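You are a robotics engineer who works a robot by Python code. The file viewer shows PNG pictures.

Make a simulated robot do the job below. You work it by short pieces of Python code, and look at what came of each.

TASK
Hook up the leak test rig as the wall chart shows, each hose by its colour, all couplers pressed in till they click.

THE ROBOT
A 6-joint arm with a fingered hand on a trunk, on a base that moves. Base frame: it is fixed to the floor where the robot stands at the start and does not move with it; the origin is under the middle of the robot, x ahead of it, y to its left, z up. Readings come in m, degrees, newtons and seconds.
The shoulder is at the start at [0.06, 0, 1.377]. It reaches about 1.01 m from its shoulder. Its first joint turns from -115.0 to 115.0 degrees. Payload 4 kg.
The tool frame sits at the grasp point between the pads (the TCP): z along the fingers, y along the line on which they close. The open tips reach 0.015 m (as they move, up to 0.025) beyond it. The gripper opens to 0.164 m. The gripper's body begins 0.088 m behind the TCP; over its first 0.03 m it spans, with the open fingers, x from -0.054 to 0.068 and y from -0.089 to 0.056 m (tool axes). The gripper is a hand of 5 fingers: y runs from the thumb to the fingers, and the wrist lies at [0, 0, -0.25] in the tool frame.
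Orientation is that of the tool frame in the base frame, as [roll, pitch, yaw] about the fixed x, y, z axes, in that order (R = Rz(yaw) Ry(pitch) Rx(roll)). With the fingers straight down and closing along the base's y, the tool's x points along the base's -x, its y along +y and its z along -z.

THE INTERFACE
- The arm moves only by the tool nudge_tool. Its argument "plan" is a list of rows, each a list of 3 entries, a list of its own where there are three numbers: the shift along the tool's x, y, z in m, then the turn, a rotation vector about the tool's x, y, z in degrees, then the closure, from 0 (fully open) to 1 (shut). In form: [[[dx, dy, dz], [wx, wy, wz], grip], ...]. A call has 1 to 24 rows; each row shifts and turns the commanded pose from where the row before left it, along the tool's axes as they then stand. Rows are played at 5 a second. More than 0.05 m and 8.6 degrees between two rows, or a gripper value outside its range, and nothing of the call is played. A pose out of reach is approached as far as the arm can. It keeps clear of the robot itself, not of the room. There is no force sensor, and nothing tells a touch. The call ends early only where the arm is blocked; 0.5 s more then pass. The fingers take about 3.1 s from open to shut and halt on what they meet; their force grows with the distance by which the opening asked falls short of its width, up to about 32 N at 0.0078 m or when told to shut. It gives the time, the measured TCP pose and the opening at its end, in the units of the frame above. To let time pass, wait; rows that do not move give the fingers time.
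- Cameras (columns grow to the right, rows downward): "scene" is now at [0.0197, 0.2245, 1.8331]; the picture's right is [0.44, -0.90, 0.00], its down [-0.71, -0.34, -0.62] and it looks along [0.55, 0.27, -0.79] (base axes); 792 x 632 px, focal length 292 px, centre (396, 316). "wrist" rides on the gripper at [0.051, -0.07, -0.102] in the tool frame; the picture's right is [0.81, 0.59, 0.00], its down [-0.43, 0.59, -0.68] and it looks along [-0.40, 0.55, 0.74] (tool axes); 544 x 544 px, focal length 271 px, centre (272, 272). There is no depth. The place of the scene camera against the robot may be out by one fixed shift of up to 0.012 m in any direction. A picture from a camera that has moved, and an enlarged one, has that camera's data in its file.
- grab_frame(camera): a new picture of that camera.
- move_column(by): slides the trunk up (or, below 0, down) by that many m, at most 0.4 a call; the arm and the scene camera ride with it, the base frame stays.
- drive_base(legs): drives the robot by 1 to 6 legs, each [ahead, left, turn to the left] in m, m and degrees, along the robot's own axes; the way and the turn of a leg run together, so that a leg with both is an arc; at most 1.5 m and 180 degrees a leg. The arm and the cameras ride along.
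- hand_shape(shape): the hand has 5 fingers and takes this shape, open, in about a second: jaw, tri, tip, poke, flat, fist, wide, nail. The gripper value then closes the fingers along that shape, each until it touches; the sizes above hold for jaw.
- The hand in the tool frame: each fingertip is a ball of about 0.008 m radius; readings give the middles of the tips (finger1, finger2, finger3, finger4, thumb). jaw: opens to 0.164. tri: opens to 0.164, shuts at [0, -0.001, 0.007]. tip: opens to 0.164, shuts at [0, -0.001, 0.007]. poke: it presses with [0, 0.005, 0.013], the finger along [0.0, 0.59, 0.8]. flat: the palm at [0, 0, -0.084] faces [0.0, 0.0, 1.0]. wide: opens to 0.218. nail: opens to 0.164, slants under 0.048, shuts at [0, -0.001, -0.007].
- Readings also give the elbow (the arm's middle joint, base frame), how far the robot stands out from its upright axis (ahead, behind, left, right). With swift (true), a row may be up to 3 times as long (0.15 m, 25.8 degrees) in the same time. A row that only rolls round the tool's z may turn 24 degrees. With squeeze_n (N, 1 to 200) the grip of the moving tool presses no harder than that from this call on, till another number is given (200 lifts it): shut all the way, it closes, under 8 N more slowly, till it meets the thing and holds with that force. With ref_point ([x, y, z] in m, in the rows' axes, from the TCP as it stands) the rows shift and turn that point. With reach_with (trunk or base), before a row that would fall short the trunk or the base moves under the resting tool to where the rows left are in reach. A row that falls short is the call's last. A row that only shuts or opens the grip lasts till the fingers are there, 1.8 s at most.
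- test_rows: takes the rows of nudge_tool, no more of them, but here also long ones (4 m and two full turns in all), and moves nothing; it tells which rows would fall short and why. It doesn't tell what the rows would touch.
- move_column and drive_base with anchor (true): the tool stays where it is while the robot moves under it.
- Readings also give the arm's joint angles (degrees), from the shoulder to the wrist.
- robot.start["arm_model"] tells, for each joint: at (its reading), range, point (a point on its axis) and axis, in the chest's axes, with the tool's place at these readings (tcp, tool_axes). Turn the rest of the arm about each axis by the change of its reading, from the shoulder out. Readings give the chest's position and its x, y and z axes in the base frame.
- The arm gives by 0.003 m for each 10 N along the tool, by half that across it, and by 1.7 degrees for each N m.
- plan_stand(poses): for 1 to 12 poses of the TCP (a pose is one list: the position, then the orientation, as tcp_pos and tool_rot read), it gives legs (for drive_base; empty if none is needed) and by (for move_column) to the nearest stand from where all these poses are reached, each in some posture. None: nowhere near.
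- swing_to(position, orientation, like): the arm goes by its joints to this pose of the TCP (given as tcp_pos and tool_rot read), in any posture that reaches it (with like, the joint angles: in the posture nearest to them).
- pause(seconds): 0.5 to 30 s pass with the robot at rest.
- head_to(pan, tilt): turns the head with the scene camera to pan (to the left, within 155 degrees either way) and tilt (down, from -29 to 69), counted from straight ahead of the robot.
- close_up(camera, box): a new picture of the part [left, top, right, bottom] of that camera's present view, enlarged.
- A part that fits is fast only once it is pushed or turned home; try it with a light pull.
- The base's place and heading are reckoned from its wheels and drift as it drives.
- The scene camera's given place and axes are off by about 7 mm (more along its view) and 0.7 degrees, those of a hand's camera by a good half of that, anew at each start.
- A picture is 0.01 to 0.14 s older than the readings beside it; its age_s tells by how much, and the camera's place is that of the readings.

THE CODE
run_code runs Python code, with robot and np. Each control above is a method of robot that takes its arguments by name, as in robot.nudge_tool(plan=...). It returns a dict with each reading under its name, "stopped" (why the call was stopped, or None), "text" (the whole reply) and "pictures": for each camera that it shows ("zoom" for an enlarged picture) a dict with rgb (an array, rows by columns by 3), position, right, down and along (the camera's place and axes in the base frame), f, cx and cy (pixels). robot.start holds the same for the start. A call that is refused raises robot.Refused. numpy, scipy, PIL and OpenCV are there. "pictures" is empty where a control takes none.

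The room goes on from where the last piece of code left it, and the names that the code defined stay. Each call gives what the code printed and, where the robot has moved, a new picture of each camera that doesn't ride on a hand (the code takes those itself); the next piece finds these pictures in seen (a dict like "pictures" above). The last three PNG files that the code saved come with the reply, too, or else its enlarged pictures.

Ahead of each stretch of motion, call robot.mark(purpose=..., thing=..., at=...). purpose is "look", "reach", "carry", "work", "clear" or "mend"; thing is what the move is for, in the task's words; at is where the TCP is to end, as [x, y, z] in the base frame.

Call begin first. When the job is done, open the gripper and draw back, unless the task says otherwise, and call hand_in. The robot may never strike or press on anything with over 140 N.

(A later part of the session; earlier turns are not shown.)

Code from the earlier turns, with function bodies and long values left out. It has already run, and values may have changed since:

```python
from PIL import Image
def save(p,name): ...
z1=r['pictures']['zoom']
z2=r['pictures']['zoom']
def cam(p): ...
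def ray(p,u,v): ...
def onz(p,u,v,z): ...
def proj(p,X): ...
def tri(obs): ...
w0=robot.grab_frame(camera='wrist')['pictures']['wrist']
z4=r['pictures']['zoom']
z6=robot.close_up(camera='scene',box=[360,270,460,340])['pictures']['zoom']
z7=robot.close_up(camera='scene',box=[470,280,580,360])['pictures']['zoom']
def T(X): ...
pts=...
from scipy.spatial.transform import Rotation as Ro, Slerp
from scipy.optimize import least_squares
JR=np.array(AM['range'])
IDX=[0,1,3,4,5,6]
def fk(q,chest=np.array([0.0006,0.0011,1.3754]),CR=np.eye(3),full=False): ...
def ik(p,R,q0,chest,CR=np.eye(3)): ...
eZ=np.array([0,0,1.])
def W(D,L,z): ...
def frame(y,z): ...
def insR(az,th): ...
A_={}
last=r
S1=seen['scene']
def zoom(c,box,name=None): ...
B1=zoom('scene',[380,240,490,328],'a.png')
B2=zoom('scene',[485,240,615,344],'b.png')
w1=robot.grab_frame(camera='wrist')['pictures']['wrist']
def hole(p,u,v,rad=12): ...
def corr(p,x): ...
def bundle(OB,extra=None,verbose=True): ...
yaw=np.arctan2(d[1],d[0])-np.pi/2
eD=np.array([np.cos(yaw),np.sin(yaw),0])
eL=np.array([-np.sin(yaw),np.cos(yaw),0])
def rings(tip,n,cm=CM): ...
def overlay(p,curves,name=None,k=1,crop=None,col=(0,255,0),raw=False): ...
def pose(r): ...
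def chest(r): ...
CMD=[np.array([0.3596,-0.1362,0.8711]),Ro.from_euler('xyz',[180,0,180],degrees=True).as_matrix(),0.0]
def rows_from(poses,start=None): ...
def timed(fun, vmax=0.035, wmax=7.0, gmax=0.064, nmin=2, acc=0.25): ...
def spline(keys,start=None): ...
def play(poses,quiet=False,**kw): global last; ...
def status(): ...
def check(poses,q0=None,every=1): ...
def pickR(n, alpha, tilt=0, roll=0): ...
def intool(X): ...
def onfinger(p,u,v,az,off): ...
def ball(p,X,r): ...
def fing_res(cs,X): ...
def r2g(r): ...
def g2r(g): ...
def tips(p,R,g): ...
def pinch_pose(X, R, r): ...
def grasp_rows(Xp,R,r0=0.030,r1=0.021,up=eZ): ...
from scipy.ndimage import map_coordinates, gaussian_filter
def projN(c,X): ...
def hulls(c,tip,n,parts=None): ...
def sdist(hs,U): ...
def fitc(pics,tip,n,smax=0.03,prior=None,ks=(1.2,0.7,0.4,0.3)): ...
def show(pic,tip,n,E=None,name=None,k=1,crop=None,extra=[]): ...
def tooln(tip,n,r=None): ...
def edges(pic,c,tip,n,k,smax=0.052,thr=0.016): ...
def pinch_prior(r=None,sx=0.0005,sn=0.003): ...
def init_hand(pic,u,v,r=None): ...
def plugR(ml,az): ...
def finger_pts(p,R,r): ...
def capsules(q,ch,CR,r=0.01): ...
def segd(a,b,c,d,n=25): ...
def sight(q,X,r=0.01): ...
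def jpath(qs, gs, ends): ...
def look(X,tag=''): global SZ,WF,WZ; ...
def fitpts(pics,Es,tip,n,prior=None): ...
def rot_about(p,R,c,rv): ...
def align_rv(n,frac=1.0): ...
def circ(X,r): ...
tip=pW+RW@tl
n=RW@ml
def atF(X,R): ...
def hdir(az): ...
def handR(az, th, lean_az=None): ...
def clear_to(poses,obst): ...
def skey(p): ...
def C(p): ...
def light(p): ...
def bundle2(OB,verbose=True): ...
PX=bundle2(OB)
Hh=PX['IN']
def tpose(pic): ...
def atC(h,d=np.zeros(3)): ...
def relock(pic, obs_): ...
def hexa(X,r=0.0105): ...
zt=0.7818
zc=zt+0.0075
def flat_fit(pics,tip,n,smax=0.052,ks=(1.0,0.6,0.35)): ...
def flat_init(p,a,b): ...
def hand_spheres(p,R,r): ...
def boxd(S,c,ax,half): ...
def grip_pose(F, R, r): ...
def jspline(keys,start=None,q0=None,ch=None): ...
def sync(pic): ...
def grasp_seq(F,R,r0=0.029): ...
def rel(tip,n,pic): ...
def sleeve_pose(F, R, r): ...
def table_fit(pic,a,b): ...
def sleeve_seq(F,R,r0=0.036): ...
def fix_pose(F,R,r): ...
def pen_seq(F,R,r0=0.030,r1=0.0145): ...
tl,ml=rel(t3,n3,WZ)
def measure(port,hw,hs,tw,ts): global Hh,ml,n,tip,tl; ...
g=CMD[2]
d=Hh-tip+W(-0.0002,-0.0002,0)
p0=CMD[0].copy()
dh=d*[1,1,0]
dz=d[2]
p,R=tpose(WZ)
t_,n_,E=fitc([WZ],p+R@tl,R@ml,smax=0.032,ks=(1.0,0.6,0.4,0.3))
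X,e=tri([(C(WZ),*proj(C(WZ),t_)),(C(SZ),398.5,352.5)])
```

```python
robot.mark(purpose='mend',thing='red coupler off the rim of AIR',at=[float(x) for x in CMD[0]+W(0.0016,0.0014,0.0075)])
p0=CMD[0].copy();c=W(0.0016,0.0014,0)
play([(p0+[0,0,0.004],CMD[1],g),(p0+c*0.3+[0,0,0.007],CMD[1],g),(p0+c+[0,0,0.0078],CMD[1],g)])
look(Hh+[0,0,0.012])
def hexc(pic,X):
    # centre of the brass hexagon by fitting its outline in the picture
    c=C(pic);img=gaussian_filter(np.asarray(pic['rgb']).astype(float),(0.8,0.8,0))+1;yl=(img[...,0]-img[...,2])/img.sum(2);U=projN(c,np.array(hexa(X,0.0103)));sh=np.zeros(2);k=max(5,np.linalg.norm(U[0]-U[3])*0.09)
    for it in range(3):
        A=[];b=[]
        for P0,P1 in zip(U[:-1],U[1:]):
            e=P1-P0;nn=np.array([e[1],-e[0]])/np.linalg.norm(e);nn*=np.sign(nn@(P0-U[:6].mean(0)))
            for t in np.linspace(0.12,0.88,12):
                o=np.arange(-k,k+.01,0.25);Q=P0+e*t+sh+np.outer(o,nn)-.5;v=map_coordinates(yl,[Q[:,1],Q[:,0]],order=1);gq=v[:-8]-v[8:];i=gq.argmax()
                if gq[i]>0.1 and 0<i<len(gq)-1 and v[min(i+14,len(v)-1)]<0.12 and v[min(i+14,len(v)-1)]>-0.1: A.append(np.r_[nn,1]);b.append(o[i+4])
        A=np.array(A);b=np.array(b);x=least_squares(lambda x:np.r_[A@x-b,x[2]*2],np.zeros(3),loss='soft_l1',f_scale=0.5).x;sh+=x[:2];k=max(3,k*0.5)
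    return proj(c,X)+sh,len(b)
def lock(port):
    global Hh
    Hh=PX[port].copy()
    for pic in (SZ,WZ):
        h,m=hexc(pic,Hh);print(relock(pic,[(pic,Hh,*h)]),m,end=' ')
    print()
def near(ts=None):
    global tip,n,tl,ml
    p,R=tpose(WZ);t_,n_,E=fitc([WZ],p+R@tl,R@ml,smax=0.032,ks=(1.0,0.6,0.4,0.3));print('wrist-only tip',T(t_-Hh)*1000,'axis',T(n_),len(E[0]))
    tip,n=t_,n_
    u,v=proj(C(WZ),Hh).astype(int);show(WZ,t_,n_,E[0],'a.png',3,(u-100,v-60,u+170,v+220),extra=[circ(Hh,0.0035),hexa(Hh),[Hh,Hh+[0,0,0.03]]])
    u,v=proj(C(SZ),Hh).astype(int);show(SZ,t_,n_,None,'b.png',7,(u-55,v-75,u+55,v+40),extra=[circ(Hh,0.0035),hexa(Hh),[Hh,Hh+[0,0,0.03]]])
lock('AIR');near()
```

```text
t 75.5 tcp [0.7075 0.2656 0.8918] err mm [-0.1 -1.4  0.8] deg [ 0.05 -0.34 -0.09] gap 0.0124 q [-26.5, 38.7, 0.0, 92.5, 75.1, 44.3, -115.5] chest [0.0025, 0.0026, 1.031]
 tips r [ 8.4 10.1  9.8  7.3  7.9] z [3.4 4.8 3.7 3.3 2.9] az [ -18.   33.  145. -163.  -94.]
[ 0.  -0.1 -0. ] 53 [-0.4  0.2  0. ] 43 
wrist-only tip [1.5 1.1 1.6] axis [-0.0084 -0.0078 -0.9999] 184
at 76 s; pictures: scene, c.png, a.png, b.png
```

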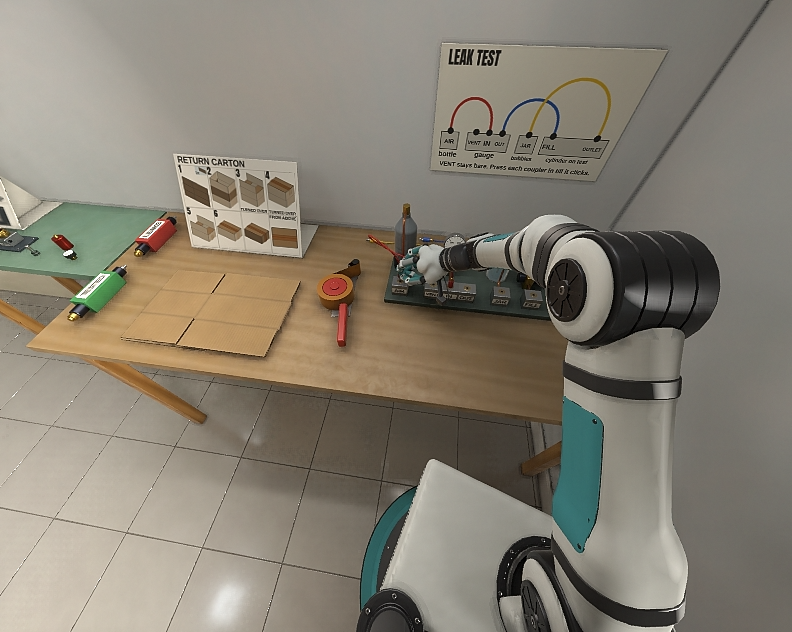

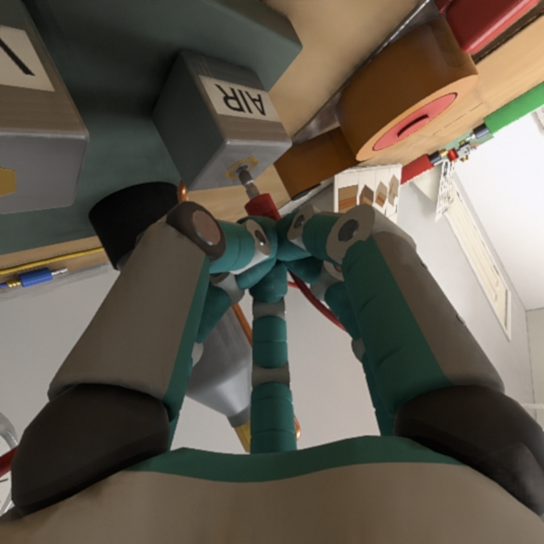

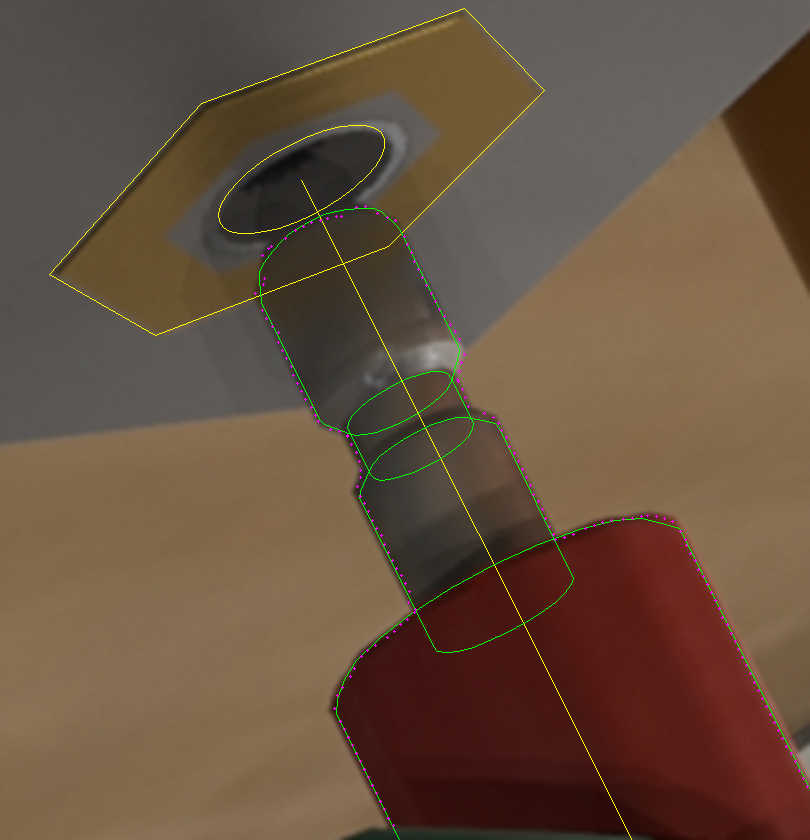

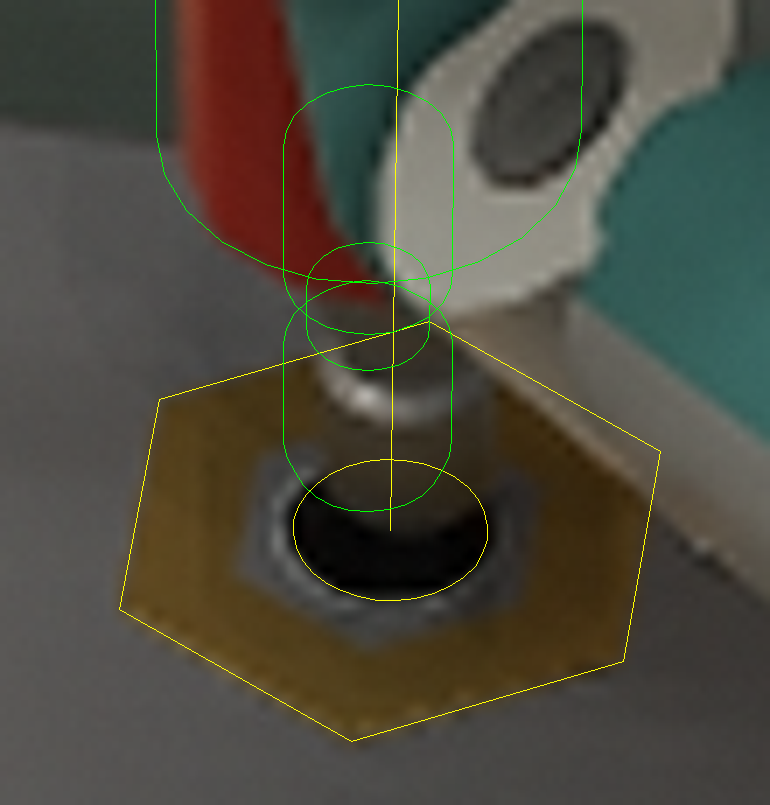

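```python
robot.mark(purpose='work',thing='red hose coupler into AIR',at=[float(x) for x in CMD[0]-[0,0,0.018]])
p0=CMD[0].copy();c=W(0.0001,0.0004,0)
play([(p0+c+[0,0,z],CMD[1],g) for z in (-0.001,-0.003,-0.0055,-0.0072)])
look(Hh+[0,0,0.012]);lock('AIR');near()
```

```text
t 76.6 tcp [0.7076 0.2667 0.8855] err mm [-0.  -0.7  1.7] deg [ 0.05 -0.34 -0.09] gap 0.0124 q [-26.6, 39.2, 0.0, 92.6, 75.9, 44.0, -116.4] chest [0.0024, 0.0024, 1.0311]
 tips r [ 8.4 10.1  9.8  7.3  7.9] z [3.4 4.8 3.7 3.3 2.9] az [ -18.   33.  145. -163.  -94.]
[ 0.1 -0.1 -0. ] 37 [-0.9  1.2  0.3] 33 
wrist-only tip [ 1.2  1.3 -3.5] axis [ 0.0276  0.0135 -0.9995] 159
at 77 s; pictures: scene, c.png, a.png, b.png
```

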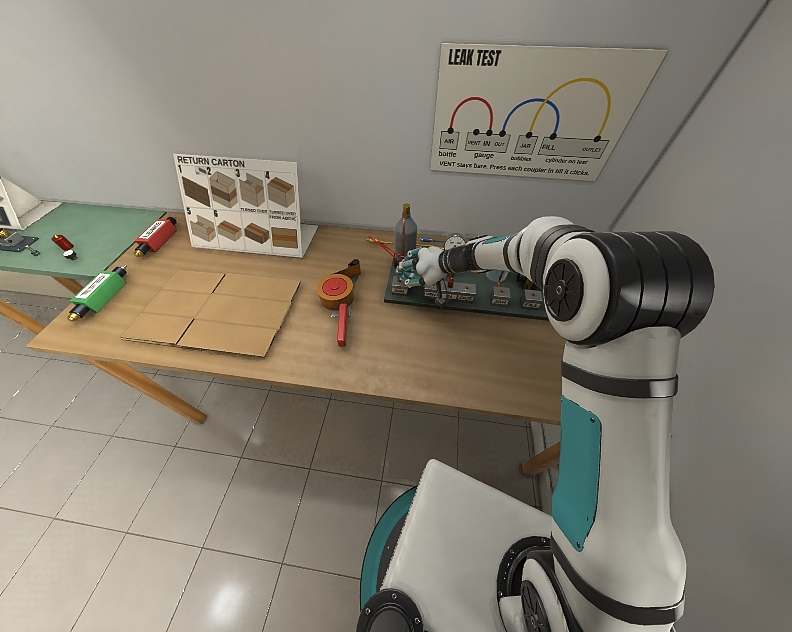

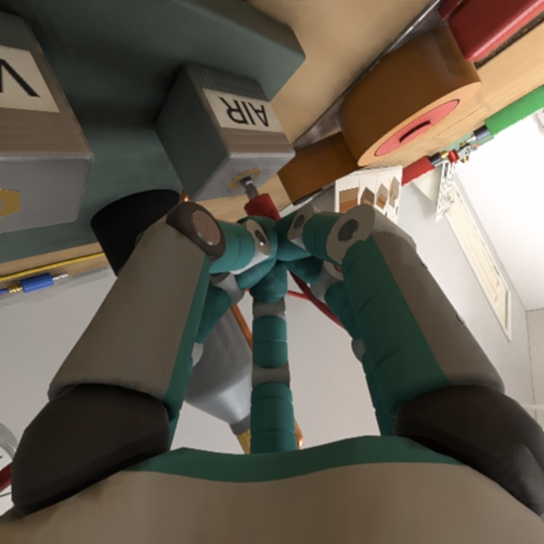

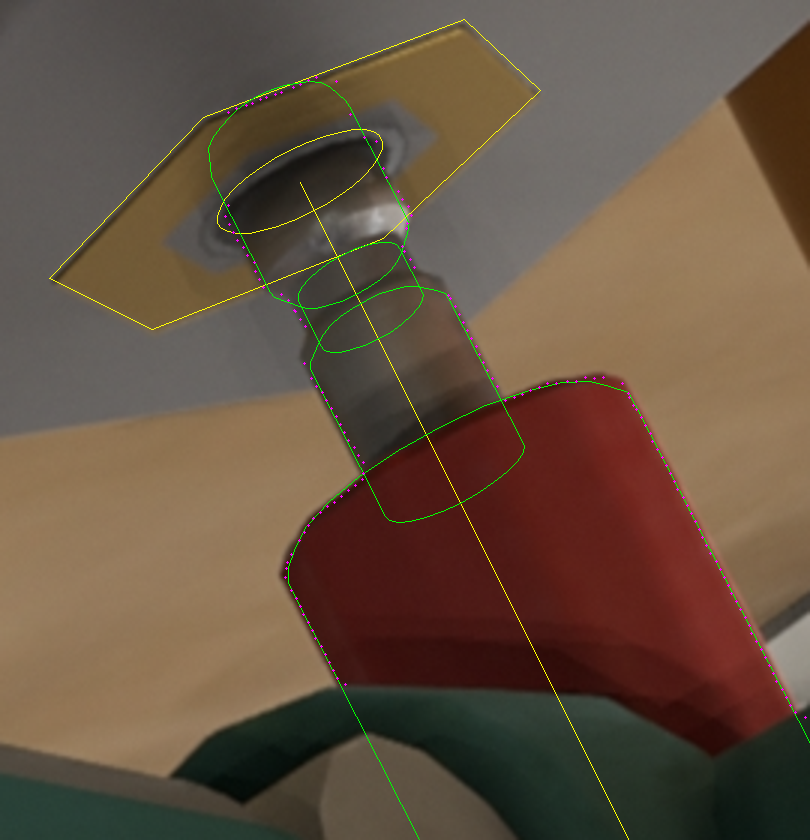

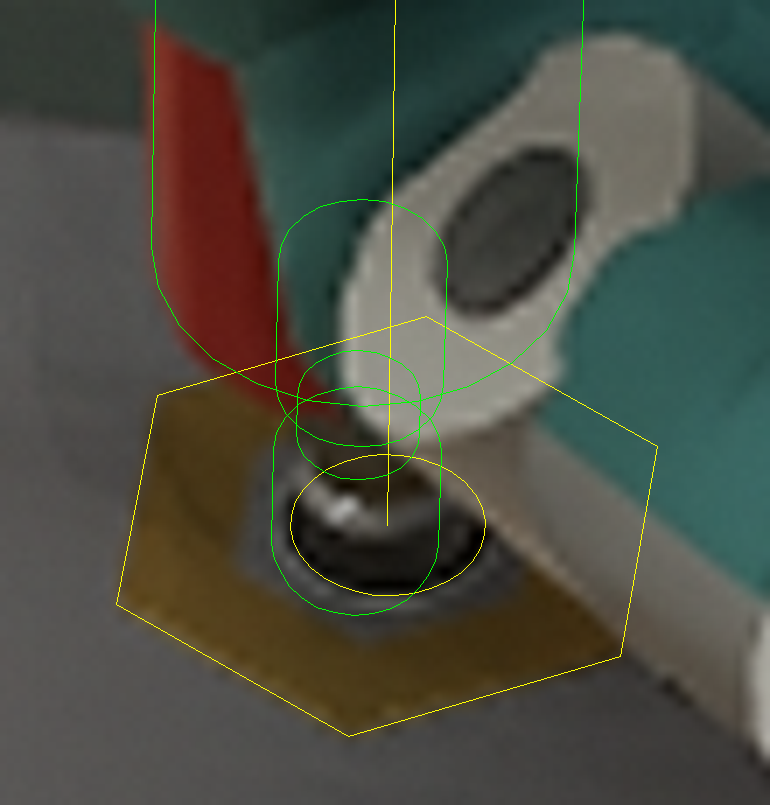

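```python
p0=CMD[0].copy()
play([(p0+W(0.0005*min(1,-z/0.012),0,z),CMD[1],g) for z in (-0.002,-0.005,-0.008,-0.011,-0.014,-0.016,-0.017,-0.017)]);print(last['fingertips'])
look(Hh+[0,0,0.012])
def seated(port):
    lock(port)
    u,v=proj(C(WZ),Hh).astype(int);show(WZ,Hh-[0,0,0.016],-eZ,None,'a.png',3,(u-130,v-80,u+170,v+200),extra=[hexa(Hh)])
    u,v=proj(C(SZ),Hh).astype(int);show(SZ,Hh-[0,0,0.016],-eZ,None,'b.png',4,(u-90,v-170,u+90,v+40),extra=[hexa(Hh)])
seated('AIR')
```

```text
t 78.3 tcp [0.7073 0.2657 0.8753] err mm [-0.9 -1.8  8.5] deg [-0.56 -0.3  -0.38] gap 0.0124 q [-26.5, 40.7, 0.0, 92.3, 77.7, 44.1, -118.8] chest [0.0011, 0.0002, 1.0307]
 tips r [ 8.4 10.1  9.8  7.3  7.9] z [3.4 4.8 3.7 3.3 2.9] az [ -18.   33.  145. -163.  -94.]
[[0.008, -0.0026, 0.0034], [0.0085, 0.0055, 0.0048], [-0.008, 0.0056, 0.0037], [-0.007, -0.0021, 0.0033], [-0.0005, -0.0079, 0.0029]]
[ 0.1 -0.1 -0. ] 29 [0.2 0.6 0.2] 24
at 78 s; pictures: scene, c.png, a.png, b.png
```

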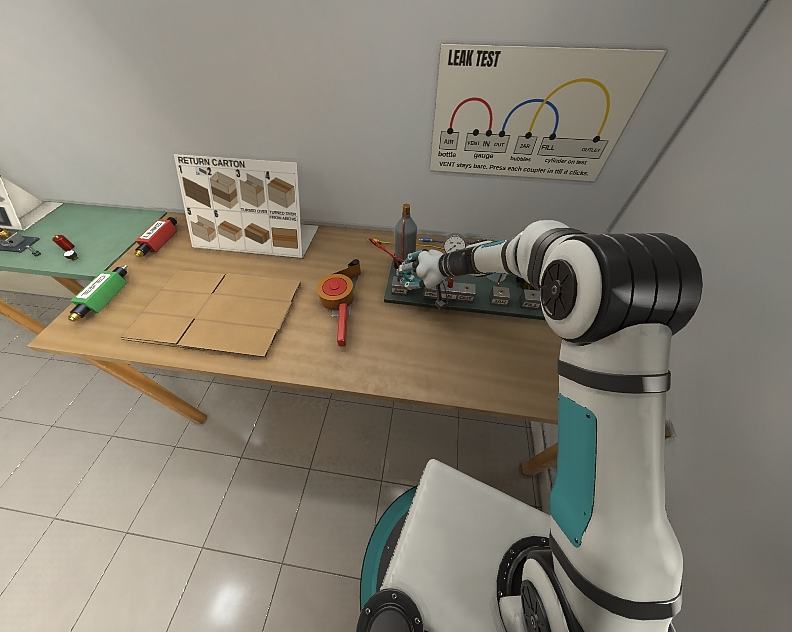

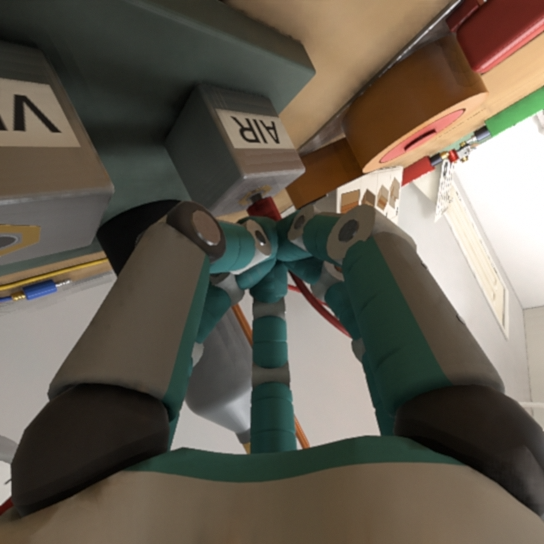

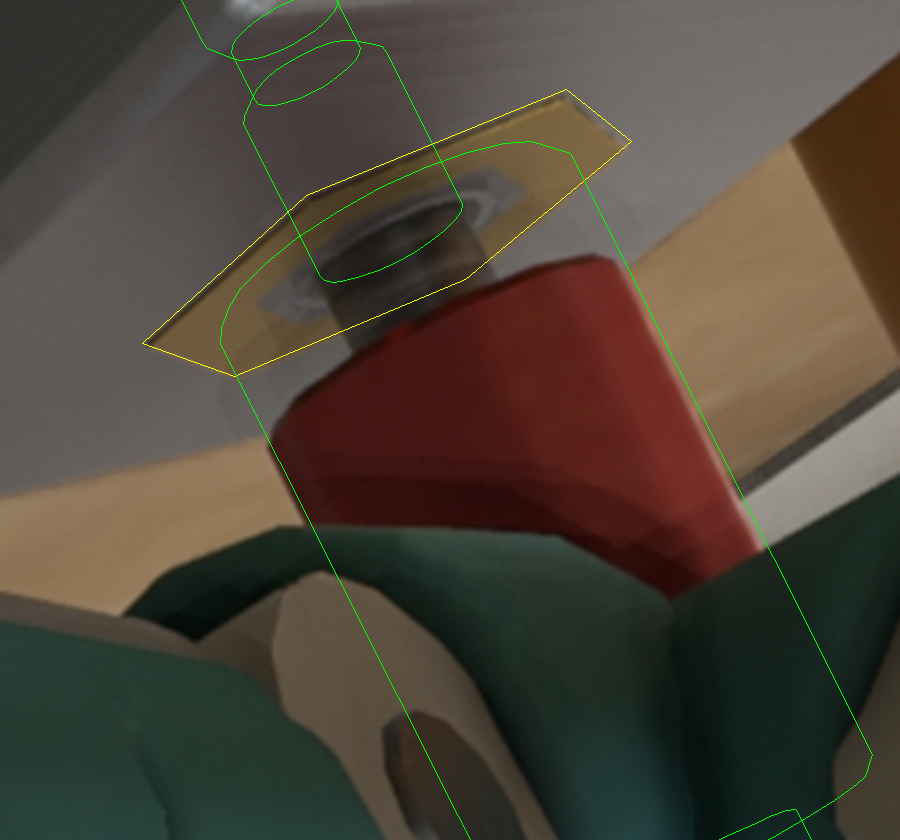

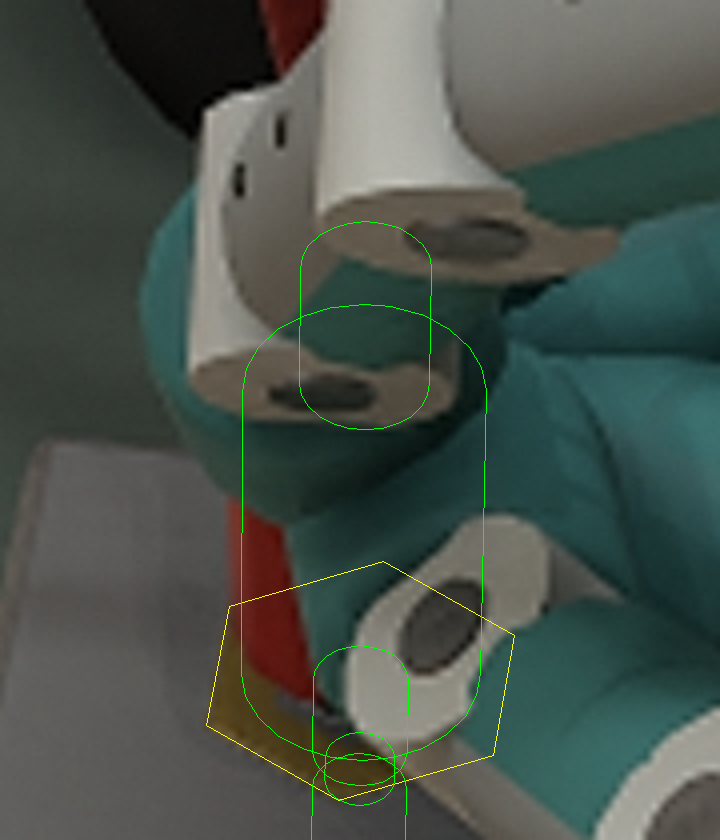

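```python
p0=CMD[0].copy()
play([(p0+W(0.0002,0,z),CMD[1],g) for z in (-0.0015,-0.003,-0.0045,-0.0045)]);print(last['fingertips'])
look(Hh+[0,0,0.012]);seated('AIR')
```

```text
t 79.2 tcp [0.7074 0.2645 0.872 ] err mm [-1.  -2.9  9.7] deg [-0.76 -0.3  -0.38] gap 0.0124 q [-26.4, 41.1, 0.0, 92.4, 78.3, 44.1, -119.6] chest [0.0009, 0.0002, 1.0307]
 tips r [ 8.4 10.1  9.7  7.3  7.9] z [3.4 4.8 3.5 3.3 2.9] az [ -18.   33.  144. -163.  -94.]
[[0.008, -0.0026, 0.0034], [0.0085, 0.0055, 0.0048], [-0.0078, 0.0057, 0.0035], [-0.007, -0.0021, 0.0033], [-0.0005, -0.0079, 0.0029]]
[ 0.1 -0.  -0. ] 25 [ 0.1 -1.3 -0.3] 5
at 79 s; pictures: scene, c.png, a.png, b.png
```

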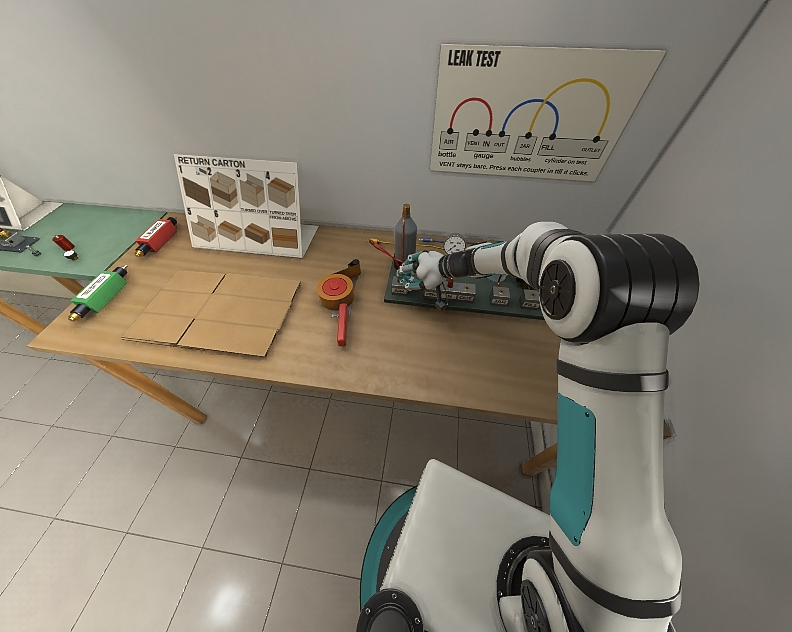

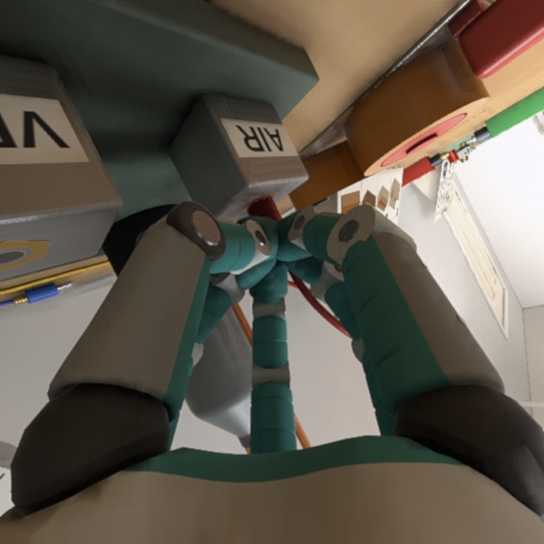

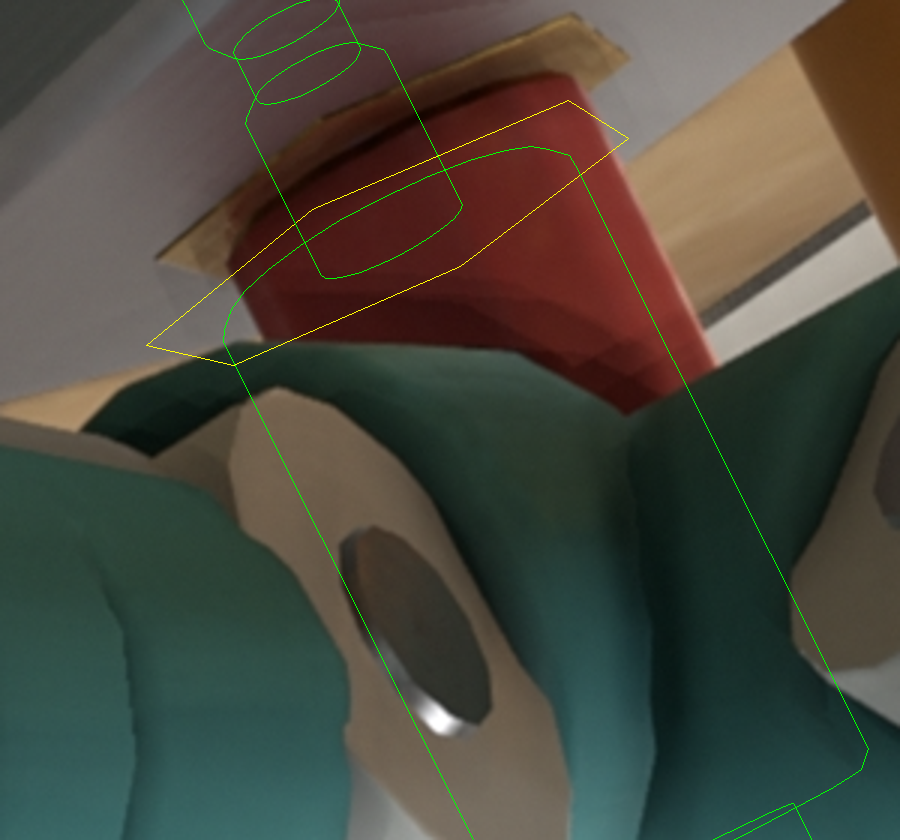

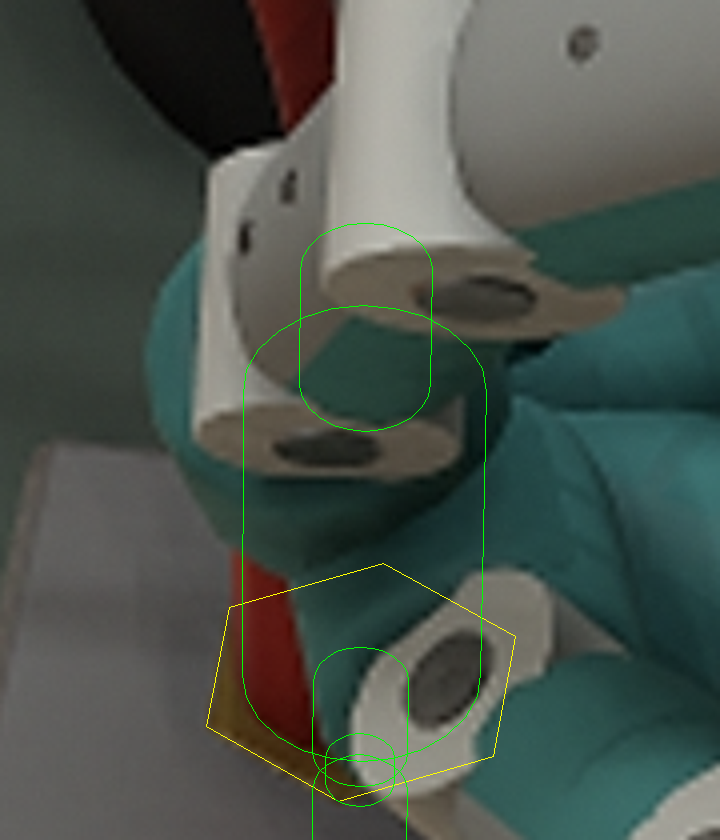

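```python
p0=CMD[0].copy()
robot.mark(purpose='work',thing='light pull on red coupler in AIR',at=[float(x) for x in p0+[0,0,0.011]])
play([(p0+W(-0.0007*min(1,z/0.008),0,z),CMD[1],g) for z in (0.003,0.007,0.010,0.0115,0.0115)]);print(last['fingertips'])
look(Hh+[0,0,0.012])
```

```text
t 80.7 tcp [0.7074 0.2659 0.8736] err mm [-0.3 -1.6 -0.2] deg [ 0.34 -0.2  -0.07] gap 0.0125 q [-26.6, 40.3, 0.0, 92.6, 76.7, 43.6, -117.7] chest [0.0022, 0.0014, 1.0308]
 tips r [ 8.6 10.9  9.5  7.3  8.8] z [3.2 4.9 4.2 3.3 4.3] az [ -22.   27.  146. -163.  -90.]
[[0.008, -0.0032, 0.0032], [0.0097, 0.005, 0.0049], [-0.0079, 0.0053, 0.0042], [-0.007, -0.0021, 0.0033], [0.0, -0.0088, 0.0043]]
at 81 s; pictures: scene, a.png, b.png, c.png
```

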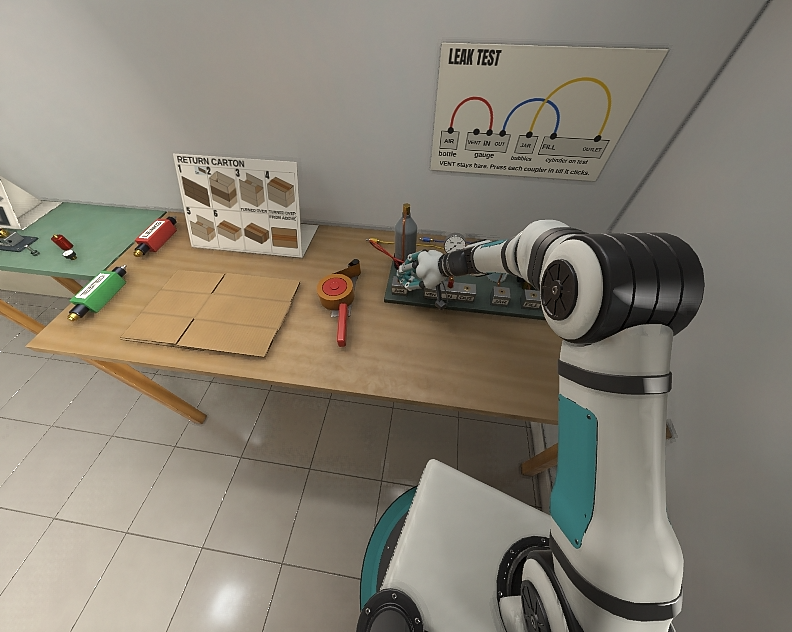

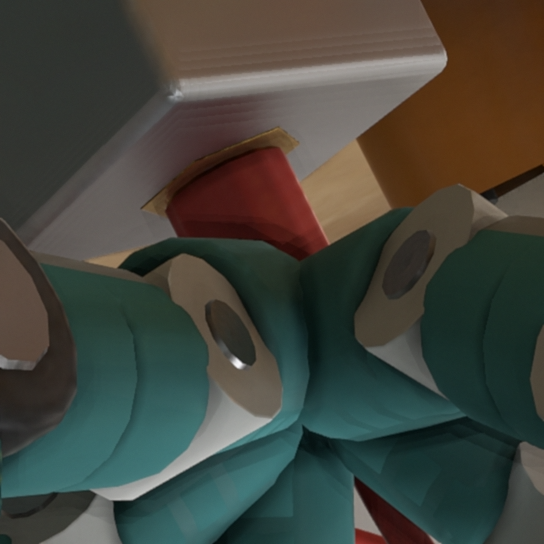

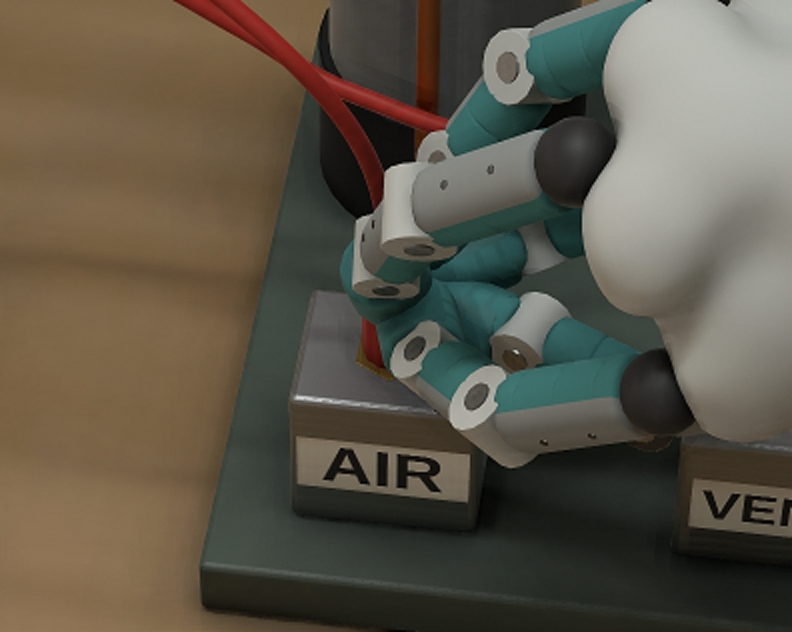

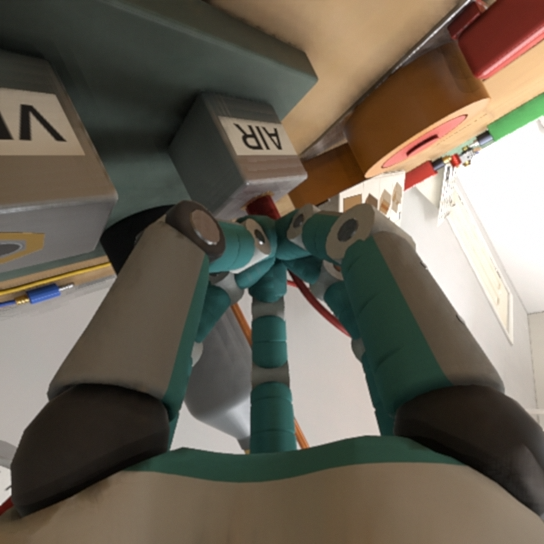

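```python
for k,o in {'chartBR':[(z1,585,496),(S1,595,181)],'chartBL':[(z1,34,444),(S1,431,170)],'corner':[(z7,610,236),(B2,674,56)],'bBR':[(A_['r2'],668,91),(B2,618,199)],'jarlid':[(z7,68,298),(B2,124,50)],'jarpipe':[(z7,77,284),(B2,138,19)],'clampBack':[(A_['r2'],281,83),(B2,244,168)],'clamp2Back':[(A_['r2'],648,122),(B2,617,201)],'bottletop':[(z6,349,189),(w0,303,411)],'gaugec':[(z4,442,50),(B1,536,45)]}.items():
    X,e=tri([(C(p),u,v) for p,u,v in o]);print(k,T(X),e)
for k,(p,u,v) in pts.items():
    if k[0]!='R': print(k,T(onz(C(p),u,v,zc)))
print('table back',[T(onz(C(p),u,v,zt)) for p,u,v in [(B2,674,56),(B2,400,36),(z6,0,182),(z7,610,236),(z7,0,172)]])
print('blue',[T(onz(C(z2),u,v,zt+0.003))[:2].tolist() for u,v in [(250,183),(300,187),(350,187),(400,195),(450,207),(490,214),(530,224),(570,225),(620,223),(665,225)]])
print('yellow',[T(onz(C(z2),u,v,zt+0.003))[:2].tolist() for u,v in [(80,187),(115,190),(200,196),(240,200),(270,210),(345,227),(400,237),(495,238)]])
Image.fromarray(np.hstack([np.asarray(w0['rgb'])[:200,270:],np.asarray(w1['rgb'])[:200,270:]]).astype(np.uint8)).resize((1096,400),Image.BICUBIC).point(lambda v:min(255,v*1.8)).save('a.png')
def rpy(R): return [float(x) for x in Ro.from_matrix(R).as_euler('xyz',degrees=True)]
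Ry=pickR(-eL,-90,38);py=fix_pose(W(0.937,-0.104,zc+0.003),Ry,0.0145);Rb=pickR(-eL,-90,35,-13);pb=fix_pose(W(0.983,-0.298,zc+0.004),Rb,0.0145)
print('blue hand z',T(Rb[:,2]))
print(robot.plan_stand(poses=[[float(x) for x in py]+rpy(Ry),[float(x) for x in pb]+rpy(Rb)])['text'])
```

```text
chartBR [ 1.0297 -0.2709  1.0246] [array([0.2, 0.1]), array([-0.1, -0. ])]
chartBL [1.0326 0.2247 1.0231] [array([1.4, 0.1]), array([-0.4, -0. ])]
corner [ 1.0208 -0.3943  0.7853] [array([0.3, 0.2]), array([-0.4, -0.2])]
bBR [ 0.8758 -0.3215  0.798 ] [array([0.8, 0.4]), array([-0.8, -0.4])]
jarlid [ 0.8269 -0.0242  0.906 ] [array([0.2, 0.1]), array([-0.2, -0.1])]
jarpipe [ 0.8146 -0.0219  0.9344] [array([-0.5, -0.2]), array([0.6, 0.2])]
clampBack [ 0.8158 -0.1005  0.8474] [array([-0.2, -0.1]), array([0.3, 0.1])]
clamp2Back [ 0.8173 -0.2829  0.8476] [array([0.2, 0.1]), array([-0.2, -0.1])]
bottletop [0.8342 0.2788 1.0156] [array([-1.5,  2.5]), array([-0.3,  0.4])]
gaugec [0.8045 0.1274 0.9143] [array([-0.1, -0. ]), array([0.1, 0. ])]
Ytip_L [0.9499 0.4363 0.7893]
Ybr_L [0.9495 0.3845 0.7893]
Btip_L [0.9834 0.244  0.7893]
Bbr_L [0.9822 0.1921 0.7893]
Ytip_R [ 0.9374 -0.1547  0.7893]
Ybr_R [ 0.9377 -0.1014  0.7893]
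Btip_R [ 0.9845 -0.3476  0.7893]
Bbr_R [ 0.9834 -0.295   0.7893]
table back [array([ 1.0254, -0.3975,  0.7818]), array([ 1.0217, -0.2389,  0.7818]), array([1.0257, 0.5132, 0.7818]), array([ 1.024 , -0.3961,  0.7818]), array([ 1.0237, -0.0137,  0.7818])]
blue [[0.985, 0.1799], [0.9871, 0.1214], [0.9953, 0.0634], [0.9913, 0.0055], [0.9812, -0.0517], [0.9772, -0.0969], [0.9687, -0.1414], [0.9736, -0.1865], [0.9846, -0.2432], [0.9888, -0.2937]]
yellow [[0.951, 0.3768], [0.9522, 0.3355], [0.9571, 0.2361], [0.9576, 0.1895], [0.9476, 0.154], [0.9347, 0.0676], [0.929, 0.0056], [0.9426, -0.1008]]
blue hand z [-0.1843 -0.5736 -0.7982]
legs: [[0.3, 0.15, 0.0]]
by: 0.0
at 81 s; pictures: scene, a.png
```

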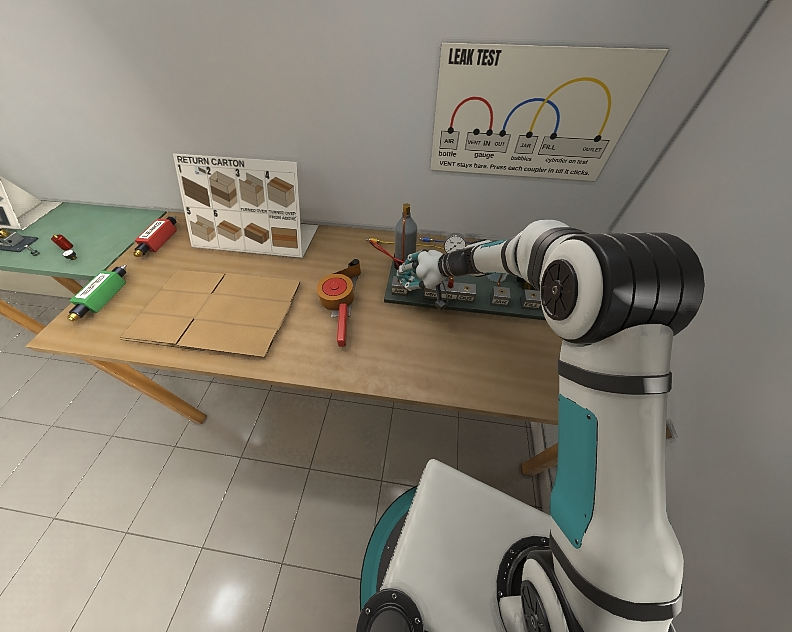

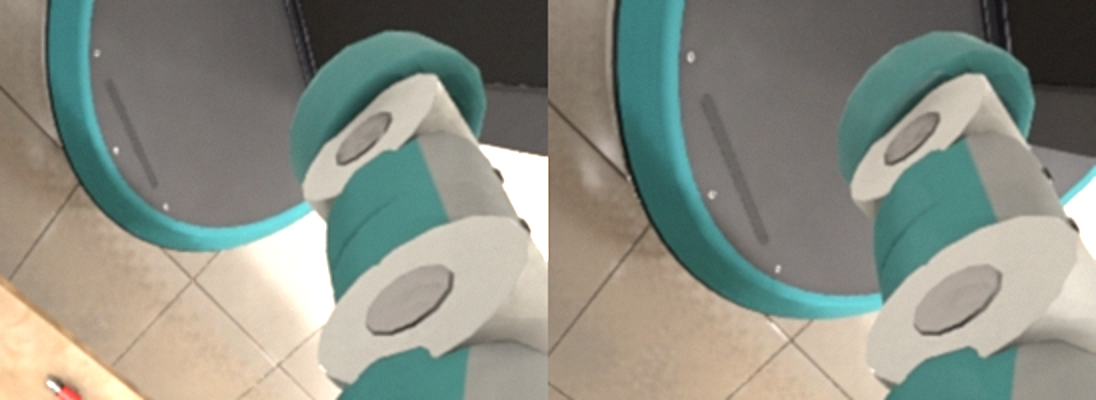

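```python
X,e=tri([(C(w0),318,26.5),(C(w1),341,28.5)]);X2,e2=tri([(C(w0),352.5,103.5),(C(w1),385,134.5)]);print(np.round(X,3),e,np.round(X2,3),e2)
zb=(X[2]+X2[2])/2
print('column foot',[np.round(onz(C(p),u,v,zb),3) for p,u,v in [(w0,412,0),(w0,421,40),(w0,419,0),(w1,487,0),(w1,489,20),(w1,498,0)]])
def stand(D,L,hd,zc_):
    a=yaw+np.radians(hd);CR=Ro.from_euler('z',a).as_matrix();ch=W(D,L,zc_);return ch,CR,ch+CR@np.array([0.019,0.2235,0.457])
Rb=pickR(-eL,-90,35,13);pb=fix_pose(W(0.983,-0.298,zc+0.004),Rb,0.0145);print(T(Rb[:,2]))
def sight2(q,X,st): return min(segd(a,b,st[2],X)-rr for a,b,rr in capsules(q,st[0],st[1],0.008))
def ikbest(p,R,st,seeds=((60,50,-100),(-60,50,-30),(0,50,0),(60,50,50))):
    rad=np.degrees(np.arctan2(*(st[1].T@(p-st[0]))[[1,0]]));o=[ik(p,R,[-rad,45,0,80,*s],st[0],st[1]) for s in seeds];o=[x for x in o if x[0][5]>0] or o
    return min(o,key=lambda x:x[1])
for D,L,hd,z in [(0.2,0.03,0,1.12),(0.2,0.03,20,1.12),(0.22,0.08,10,1.15),(0.24,0.1,0,1.15),(0.22,0.08,10,1.25)]:
    st=stand(D,L,hd,z);print('--',D,L,hd,z)
    for nm,p,R in [('Y',py,Ry),('B',pb,Rb),('front',fix_pose(W(0.56,-0.15,zc+.003),Ry,0.0145),Ry)]:
        q,e=ikbest(p,R,st,seeds=((-60,50,-30),));print(nm,np.round(q[IDX]),round(e,1))
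    for k,azs in [('OUT',(50,65)),('JAR',(40,55)),('FILL',(35,50)),('OUTLET',(12,))]:
        for az in azs:
            Ri=plugR(ml,az);q,e=ikbest(PX[k]+[0,0,0.003]-Ri@tl,Ri,st,seeds=((70,50,-110),));print(k,az,np.round(q[IDX]),round(e,1),'sight',round(sight2(q,PX[k]+[0,0,0.003],st)*1000))
```

```text
[ 0.207 -0.12   0.271] [array([-0.1,  0.4]), array([ 0.1, -0.6])] [0.208 0.111 0.279] [array([ 0., -0.]), array([-0.,  0.])]
column foot [array([-0.026, -0.019,  0.275]), array([-0.022,  0.081,  0.275]), array([-0.041, -0.007,  0.275]), array([-0.024,  0.   ,  0.275]), array([-0.023,  0.033,  0.275]), array([-0.04 ,  0.012,  0.275])]
[ 0.1843 -0.5736 -0.7982]
-- 0.2 0.03 0 1.12
Y [ -1.  67.  62. -45.  61. -63.] 0.0
B [ 16.  71.  54. -47.  44. -70.] 0.0
front [  6.  32. 142. -88.  38. -10.] 0.0
OUT 50 [  20.   26.  138.   98.   49. -162.] 0.0 sight 1
OUT 65 [  22.   30.  129.   78.   55. -156.] 0.0 sight 8
JAR 40 [  33.   26.  137.   94.   50. -161.] 0.0 sight 2
JAR 55 [  34.   31.  128.   75.   56. -155.] 0.0 sight 9
FILL 35 [  44.   29.  130.   86.   52. -156.] 0.0 sight 4
FILL 50 [  44.   34.  121.   69.   59. -152.] 0.0 sight 11
OUTLET 12 [  55.   33.  123.   93.   48. -151.] 0.0 sight 0
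-- 0.2 0.03 20 1.12
Y [ 20.  67.  61. -45.  61. -64.] 0.0
B [ 37.  73.  50. -45.  44. -73.] 0.0
front [ 29.  32. 141. -90.  37. -11.] 0.0
OUT 50 [  43.   27.  137.   94.   50. -161.] 0.0 sight 1
OUT 65 [  44.   31.  127.   75.   56. -155.] 0.0 sight 9
JAR 40 [  56.   28.  134.   90.   51. -159.] 0.0 sight 1
JAR 55 [  56.   32.  125.   72.   57. -154.] 0.0 sight 9
FILL 35 [  65.   31.  128.   83.   53. -154.] 0.0 sight 3
FILL 50 [  66.   35.  117.   67.   60. -150.] 0.0 sight 10
OUTLET 12 [  76.   34.  120.   91.   48. -149.] 0.0 sight -1
-- 0.22 0.08 10 1.15
Y [ 14.  67.  66. -48.  55. -62.] 0.0
B [ 31.  74.  51. -48.  40. -73.] 0.0
front [  28.   38.  141. -106.   38.   -2.] 0.0
OUT 50 [  41.   32.  136.   90.   52. -166.] 0.0 sight 4
OUT 65 [  41.   36.  126.   72.   57. -160.] 0.0 sight 10
JAR 40 [  53.   33.  132.   86.   53. -163.] 0.0 sight 4
JAR 55 [  53.   37.  122.   69.   58. -158.] 0.0 sight 11
FILL 35 [  62.   37.  124.   79.   55. -157.] 0.0 sight 6
FILL 50 [  61.   41.  114.   63.   62. -153.] 0.0 sight 13
OUTLET 12 [  71.   41.  114.   87.   50. -150.] 0.0 sight 2
-- 0.24 0.1 0 1.15
Y [  5.  64.  72. -51.  53. -60.] 0.0
B [ 22.  71.  57. -51.  37. -70.] 0.0
front [  21.   38.  143. -112.   38.    1.] 0.0
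OUT 50 [  34.   31.  138.   88.   53. -168.] 0.0 sight 5
OUT 65 [  34.   35.  129.   70.   57. -162.] 0.0 sight 10
JAR 40 [  46.   33.  133.   83.   54. -164.] 0.0 sight 6
JAR 55 [  46.   37.  124.   67.   59. -159.] 0.0 sight 11
FILL 35 [  55.   36.  124.   76.   55. -158.] 0.0 sight 7
FILL 50 [  54.   41.  114.   61.   62. -154.] 0.0 sight 13
OUTLET 12 [  64.   41.  115.   84.   51. -150.] 0.0 sight 3
-- 0.22 0.08 10 1.25
Y [ 14.  81.  56. -50.  53. -59.] 0.0
B [ 31.  90.  36. -48.  39. -72.] 0.0
front [  28.   58.  131. -117.   41.   12.] 0.0
OUT 50 [  40.   49.  126.   92.   52. -172.] 16.3 sight 6
OUT 65 [  41.   52.  120.   78.   55. -171.] 0.0 sight 8
JAR 40 [  53.   51.  124.   91.   52. -172.] 8.8 sight 5
JAR 55 [  53.   53.  116.   74.   56. -168.] 0.0 sight 9
FILL 35 [  62.   53.  117.   86.   53. -169.] 0.0 sight 4
FILL 50 [  61.   56.  107.   68.   58. -162.] 0.0 sight 11
OUTLET 12 [  71.   55.  108.   94.   50. -161.] 0.0 sight 0
at 81 s; pictures: none, as the robot has not moved
```

```python
DW=1.034
print('leg foot',T(onz(C(S1),527,470,0.0)))
for tilt,roll in [(32,12),(32,15),(32,18),(36,15)]:
    R=pickR(-eL,-90,tilt,roll);o=[]
    for r in (0.026,0.02,0.0145):
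        S=hand_spheres(fix_pose(W(0.984,-0.298,zc+0.003),R,r),R,r);o.append((round((DW-(S[:,:3]@eD+S[:,3]).max())*1000,1),round(((S[:,2]-S[:,3]).min()-zt)*1000,1)))
    print(tilt,roll,'(wall,table)',[tuple(map(float,x)) for x in o])
Rb=pickR(-eL,-90,32,15);pb=fix_pose(W(0.984,-0.298,zc+0.003),Rb,0.0145)
def posik(X,q0,ch,CR,w=(0.3,0.02,0.02)):
    # reach a point with the wrist joints near q0
    def f(x):
        q=np.zeros(7);q[IDX]=x;p,R=fk(q,ch,CR);return np.r_[(p-X)*1000,(x[3:]-np.array(q0)[4:])*[0.05,0.03,0.1]]
    s=least_squares(f,np.clip(np.array(q0,float)[IDX],JR[IDX,0]+3.1,JR[IDX,1]-3.1),bounds=(JR[IDX,0]+3,JR[IDX,1]-3));q=np.zeros(7);q[IDX]=s.x;return q,np.linalg.norm(s.fun[:3])
for z in (1.03,1.1):
    st=stand(0.2,0.03,-16.8,z);print('fwd',z)
    for nm,p,R in [('B',pb,Rb),('Y',py,Ry)]: q,e=ikbest(p,R,st,seeds=((-60,50,-30),));print(nm,np.round(q[IDX]),round(e,1))
    for X in (W(0.93,-0.2,1.15),W(0.93,-0.2,1.41)): q,e=posik(X,[0,20,0,70,-30,45,-70],*st[:2]);print('high',np.round(q[IDX]),round(e,1),T(fk(q,*st[:2])[1][:,2]))
    st=stand(0.0,0.1,-16.8,z);print('back')
    for X in (W(0.7,-0.19,1.41),W(0.56,0.0,1.37),W(0.54,0.28,1.33),W(0.56,0.13,1.33)): q,e=posik(X,[0,0,0,90,0,45,-90],*st[:2]);print('high',np.round(q[IDX]),round(e,1),T(fk(q,*st[:2])[1][:,2]))
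    for k,azs in [('OUT',(55,65)),('JAR',(36,)),('FILL',(45,)),('OUTLET',(14,))]:
        for az in azs:
            Ri=plugR(ml,az);q,e=ikbest(PX[k]+[0,0,0.003]-Ri@tl,Ri,st,seeds=((70,50,-110),));print(k,az,np.round(q[IDX]),round(e,1),'sight',round(sight2(q,PX[k]+[0,0,0.003],st)*1000))
```

```text
leg foot [ 0.4244 -0.3499  0.    ]
32 12 (wall,table) [(-3.2, -1.0), (-1.2, -0.3), (0.7, -0.2)]
32 15 (wall,table) [(0.3, -1.7), (2.2, -0.8), (3.7, -1.1)]
32 18 (wall,table) [(4.0, -2.5), (5.6, -1.9), (6.8, -2.1)]
36 15 (wall,table) [(0.5, -2.1), (2.2, -2.1), (3.7, -2.5)]
fwd 1.03
B [ -2.  60.  60. -40.  45. -76.] 0.0
Y [-20.  58.  64. -42.  67. -67.] 0.0
high [ -7.  18.  81. -30.  45. -70.] 0.0 [ 0.5288 -0.4551 -0.7164]
high [ -7.  12.  63. -30.  45. -70.] 0.0 [ 0.7663 -0.4982 -0.4057]
back
high [  6.  11.  62.  -0.  45. -90.] 0.0 [ 0.8147 -0.3442 -0.4667]
high [ -8. -15.  88.   0.  58. -90.] 0.0 [ 0.7419 -0.1207 -0.6595]
high [-39. -15.  94.   0.  53. -90.] 0.0 [ 0.691   0.2828 -0.6653]
high [-22. -15.  92.   0.  59. -90.] 0.0 [ 0.6933  0.0661 -0.7176]
OUT 55 [   2.   36.   97.   70.   55. -123.] 0.0 sight 9
OUT 65 [   2.   41.   88.   63.   64. -123.] 0.0 sight 14
JAR 36 [   9.   33.  103.   78.   46. -123.] 0.0 sight 5
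FILL 45 [  18.   43.   85.   64.   61. -120.] 0.0 sight 13
OUTLET 14 [  26.   42.   87.   74.   44. -112.] 0.0 sight 5
fwd 1.1
B [ -2.  67.  58. -44.  41. -71.] 0.0
Y [-20.  65.  62. -44.  63. -63.] 0.0
high [ -7.  22.  83. -30.  45. -70.] 0.0 [ 0.4508 -0.4409 -0.7761]
high [ -7.  12.  70. -30.  45. -70.] 0.0 [ 0.7132 -0.4886 -0.5027]
back
high [  6.  10.  69.  -0.  45. -90.] 0.0 [ 0.7587 -0.3205 -0.5672]
high [ -8. -15.  96.   0.  56. -90.] 0.0 [ 0.6736 -0.1095 -0.7309]
high [-39. -15. 102.   0.  49. -90.] 0.0 [ 0.6448  0.2639 -0.7174]
high [-22. -15. 100.   0.  55. -90.] 0.0 [ 0.6356  0.0606 -0.7696]
OUT 55 [   2.   44.   96.   75.   53. -131.] 0.0 sight 7
OUT 65 [   2.   48.   88.   66.   61. -129.] 0.0 sight 12
JAR 36 [   9.   41.  102.   86.   45. -133.] 0.0 sight 3
FILL 45 [  18.   50.   85.   68.   58. -126.] 0.0 sight 11
OUTLET 14 [  26.   49.   86.   81.   42. -121.] 0.0 sight 3
at 81 s; pictures: none, as the robot has not moved
```

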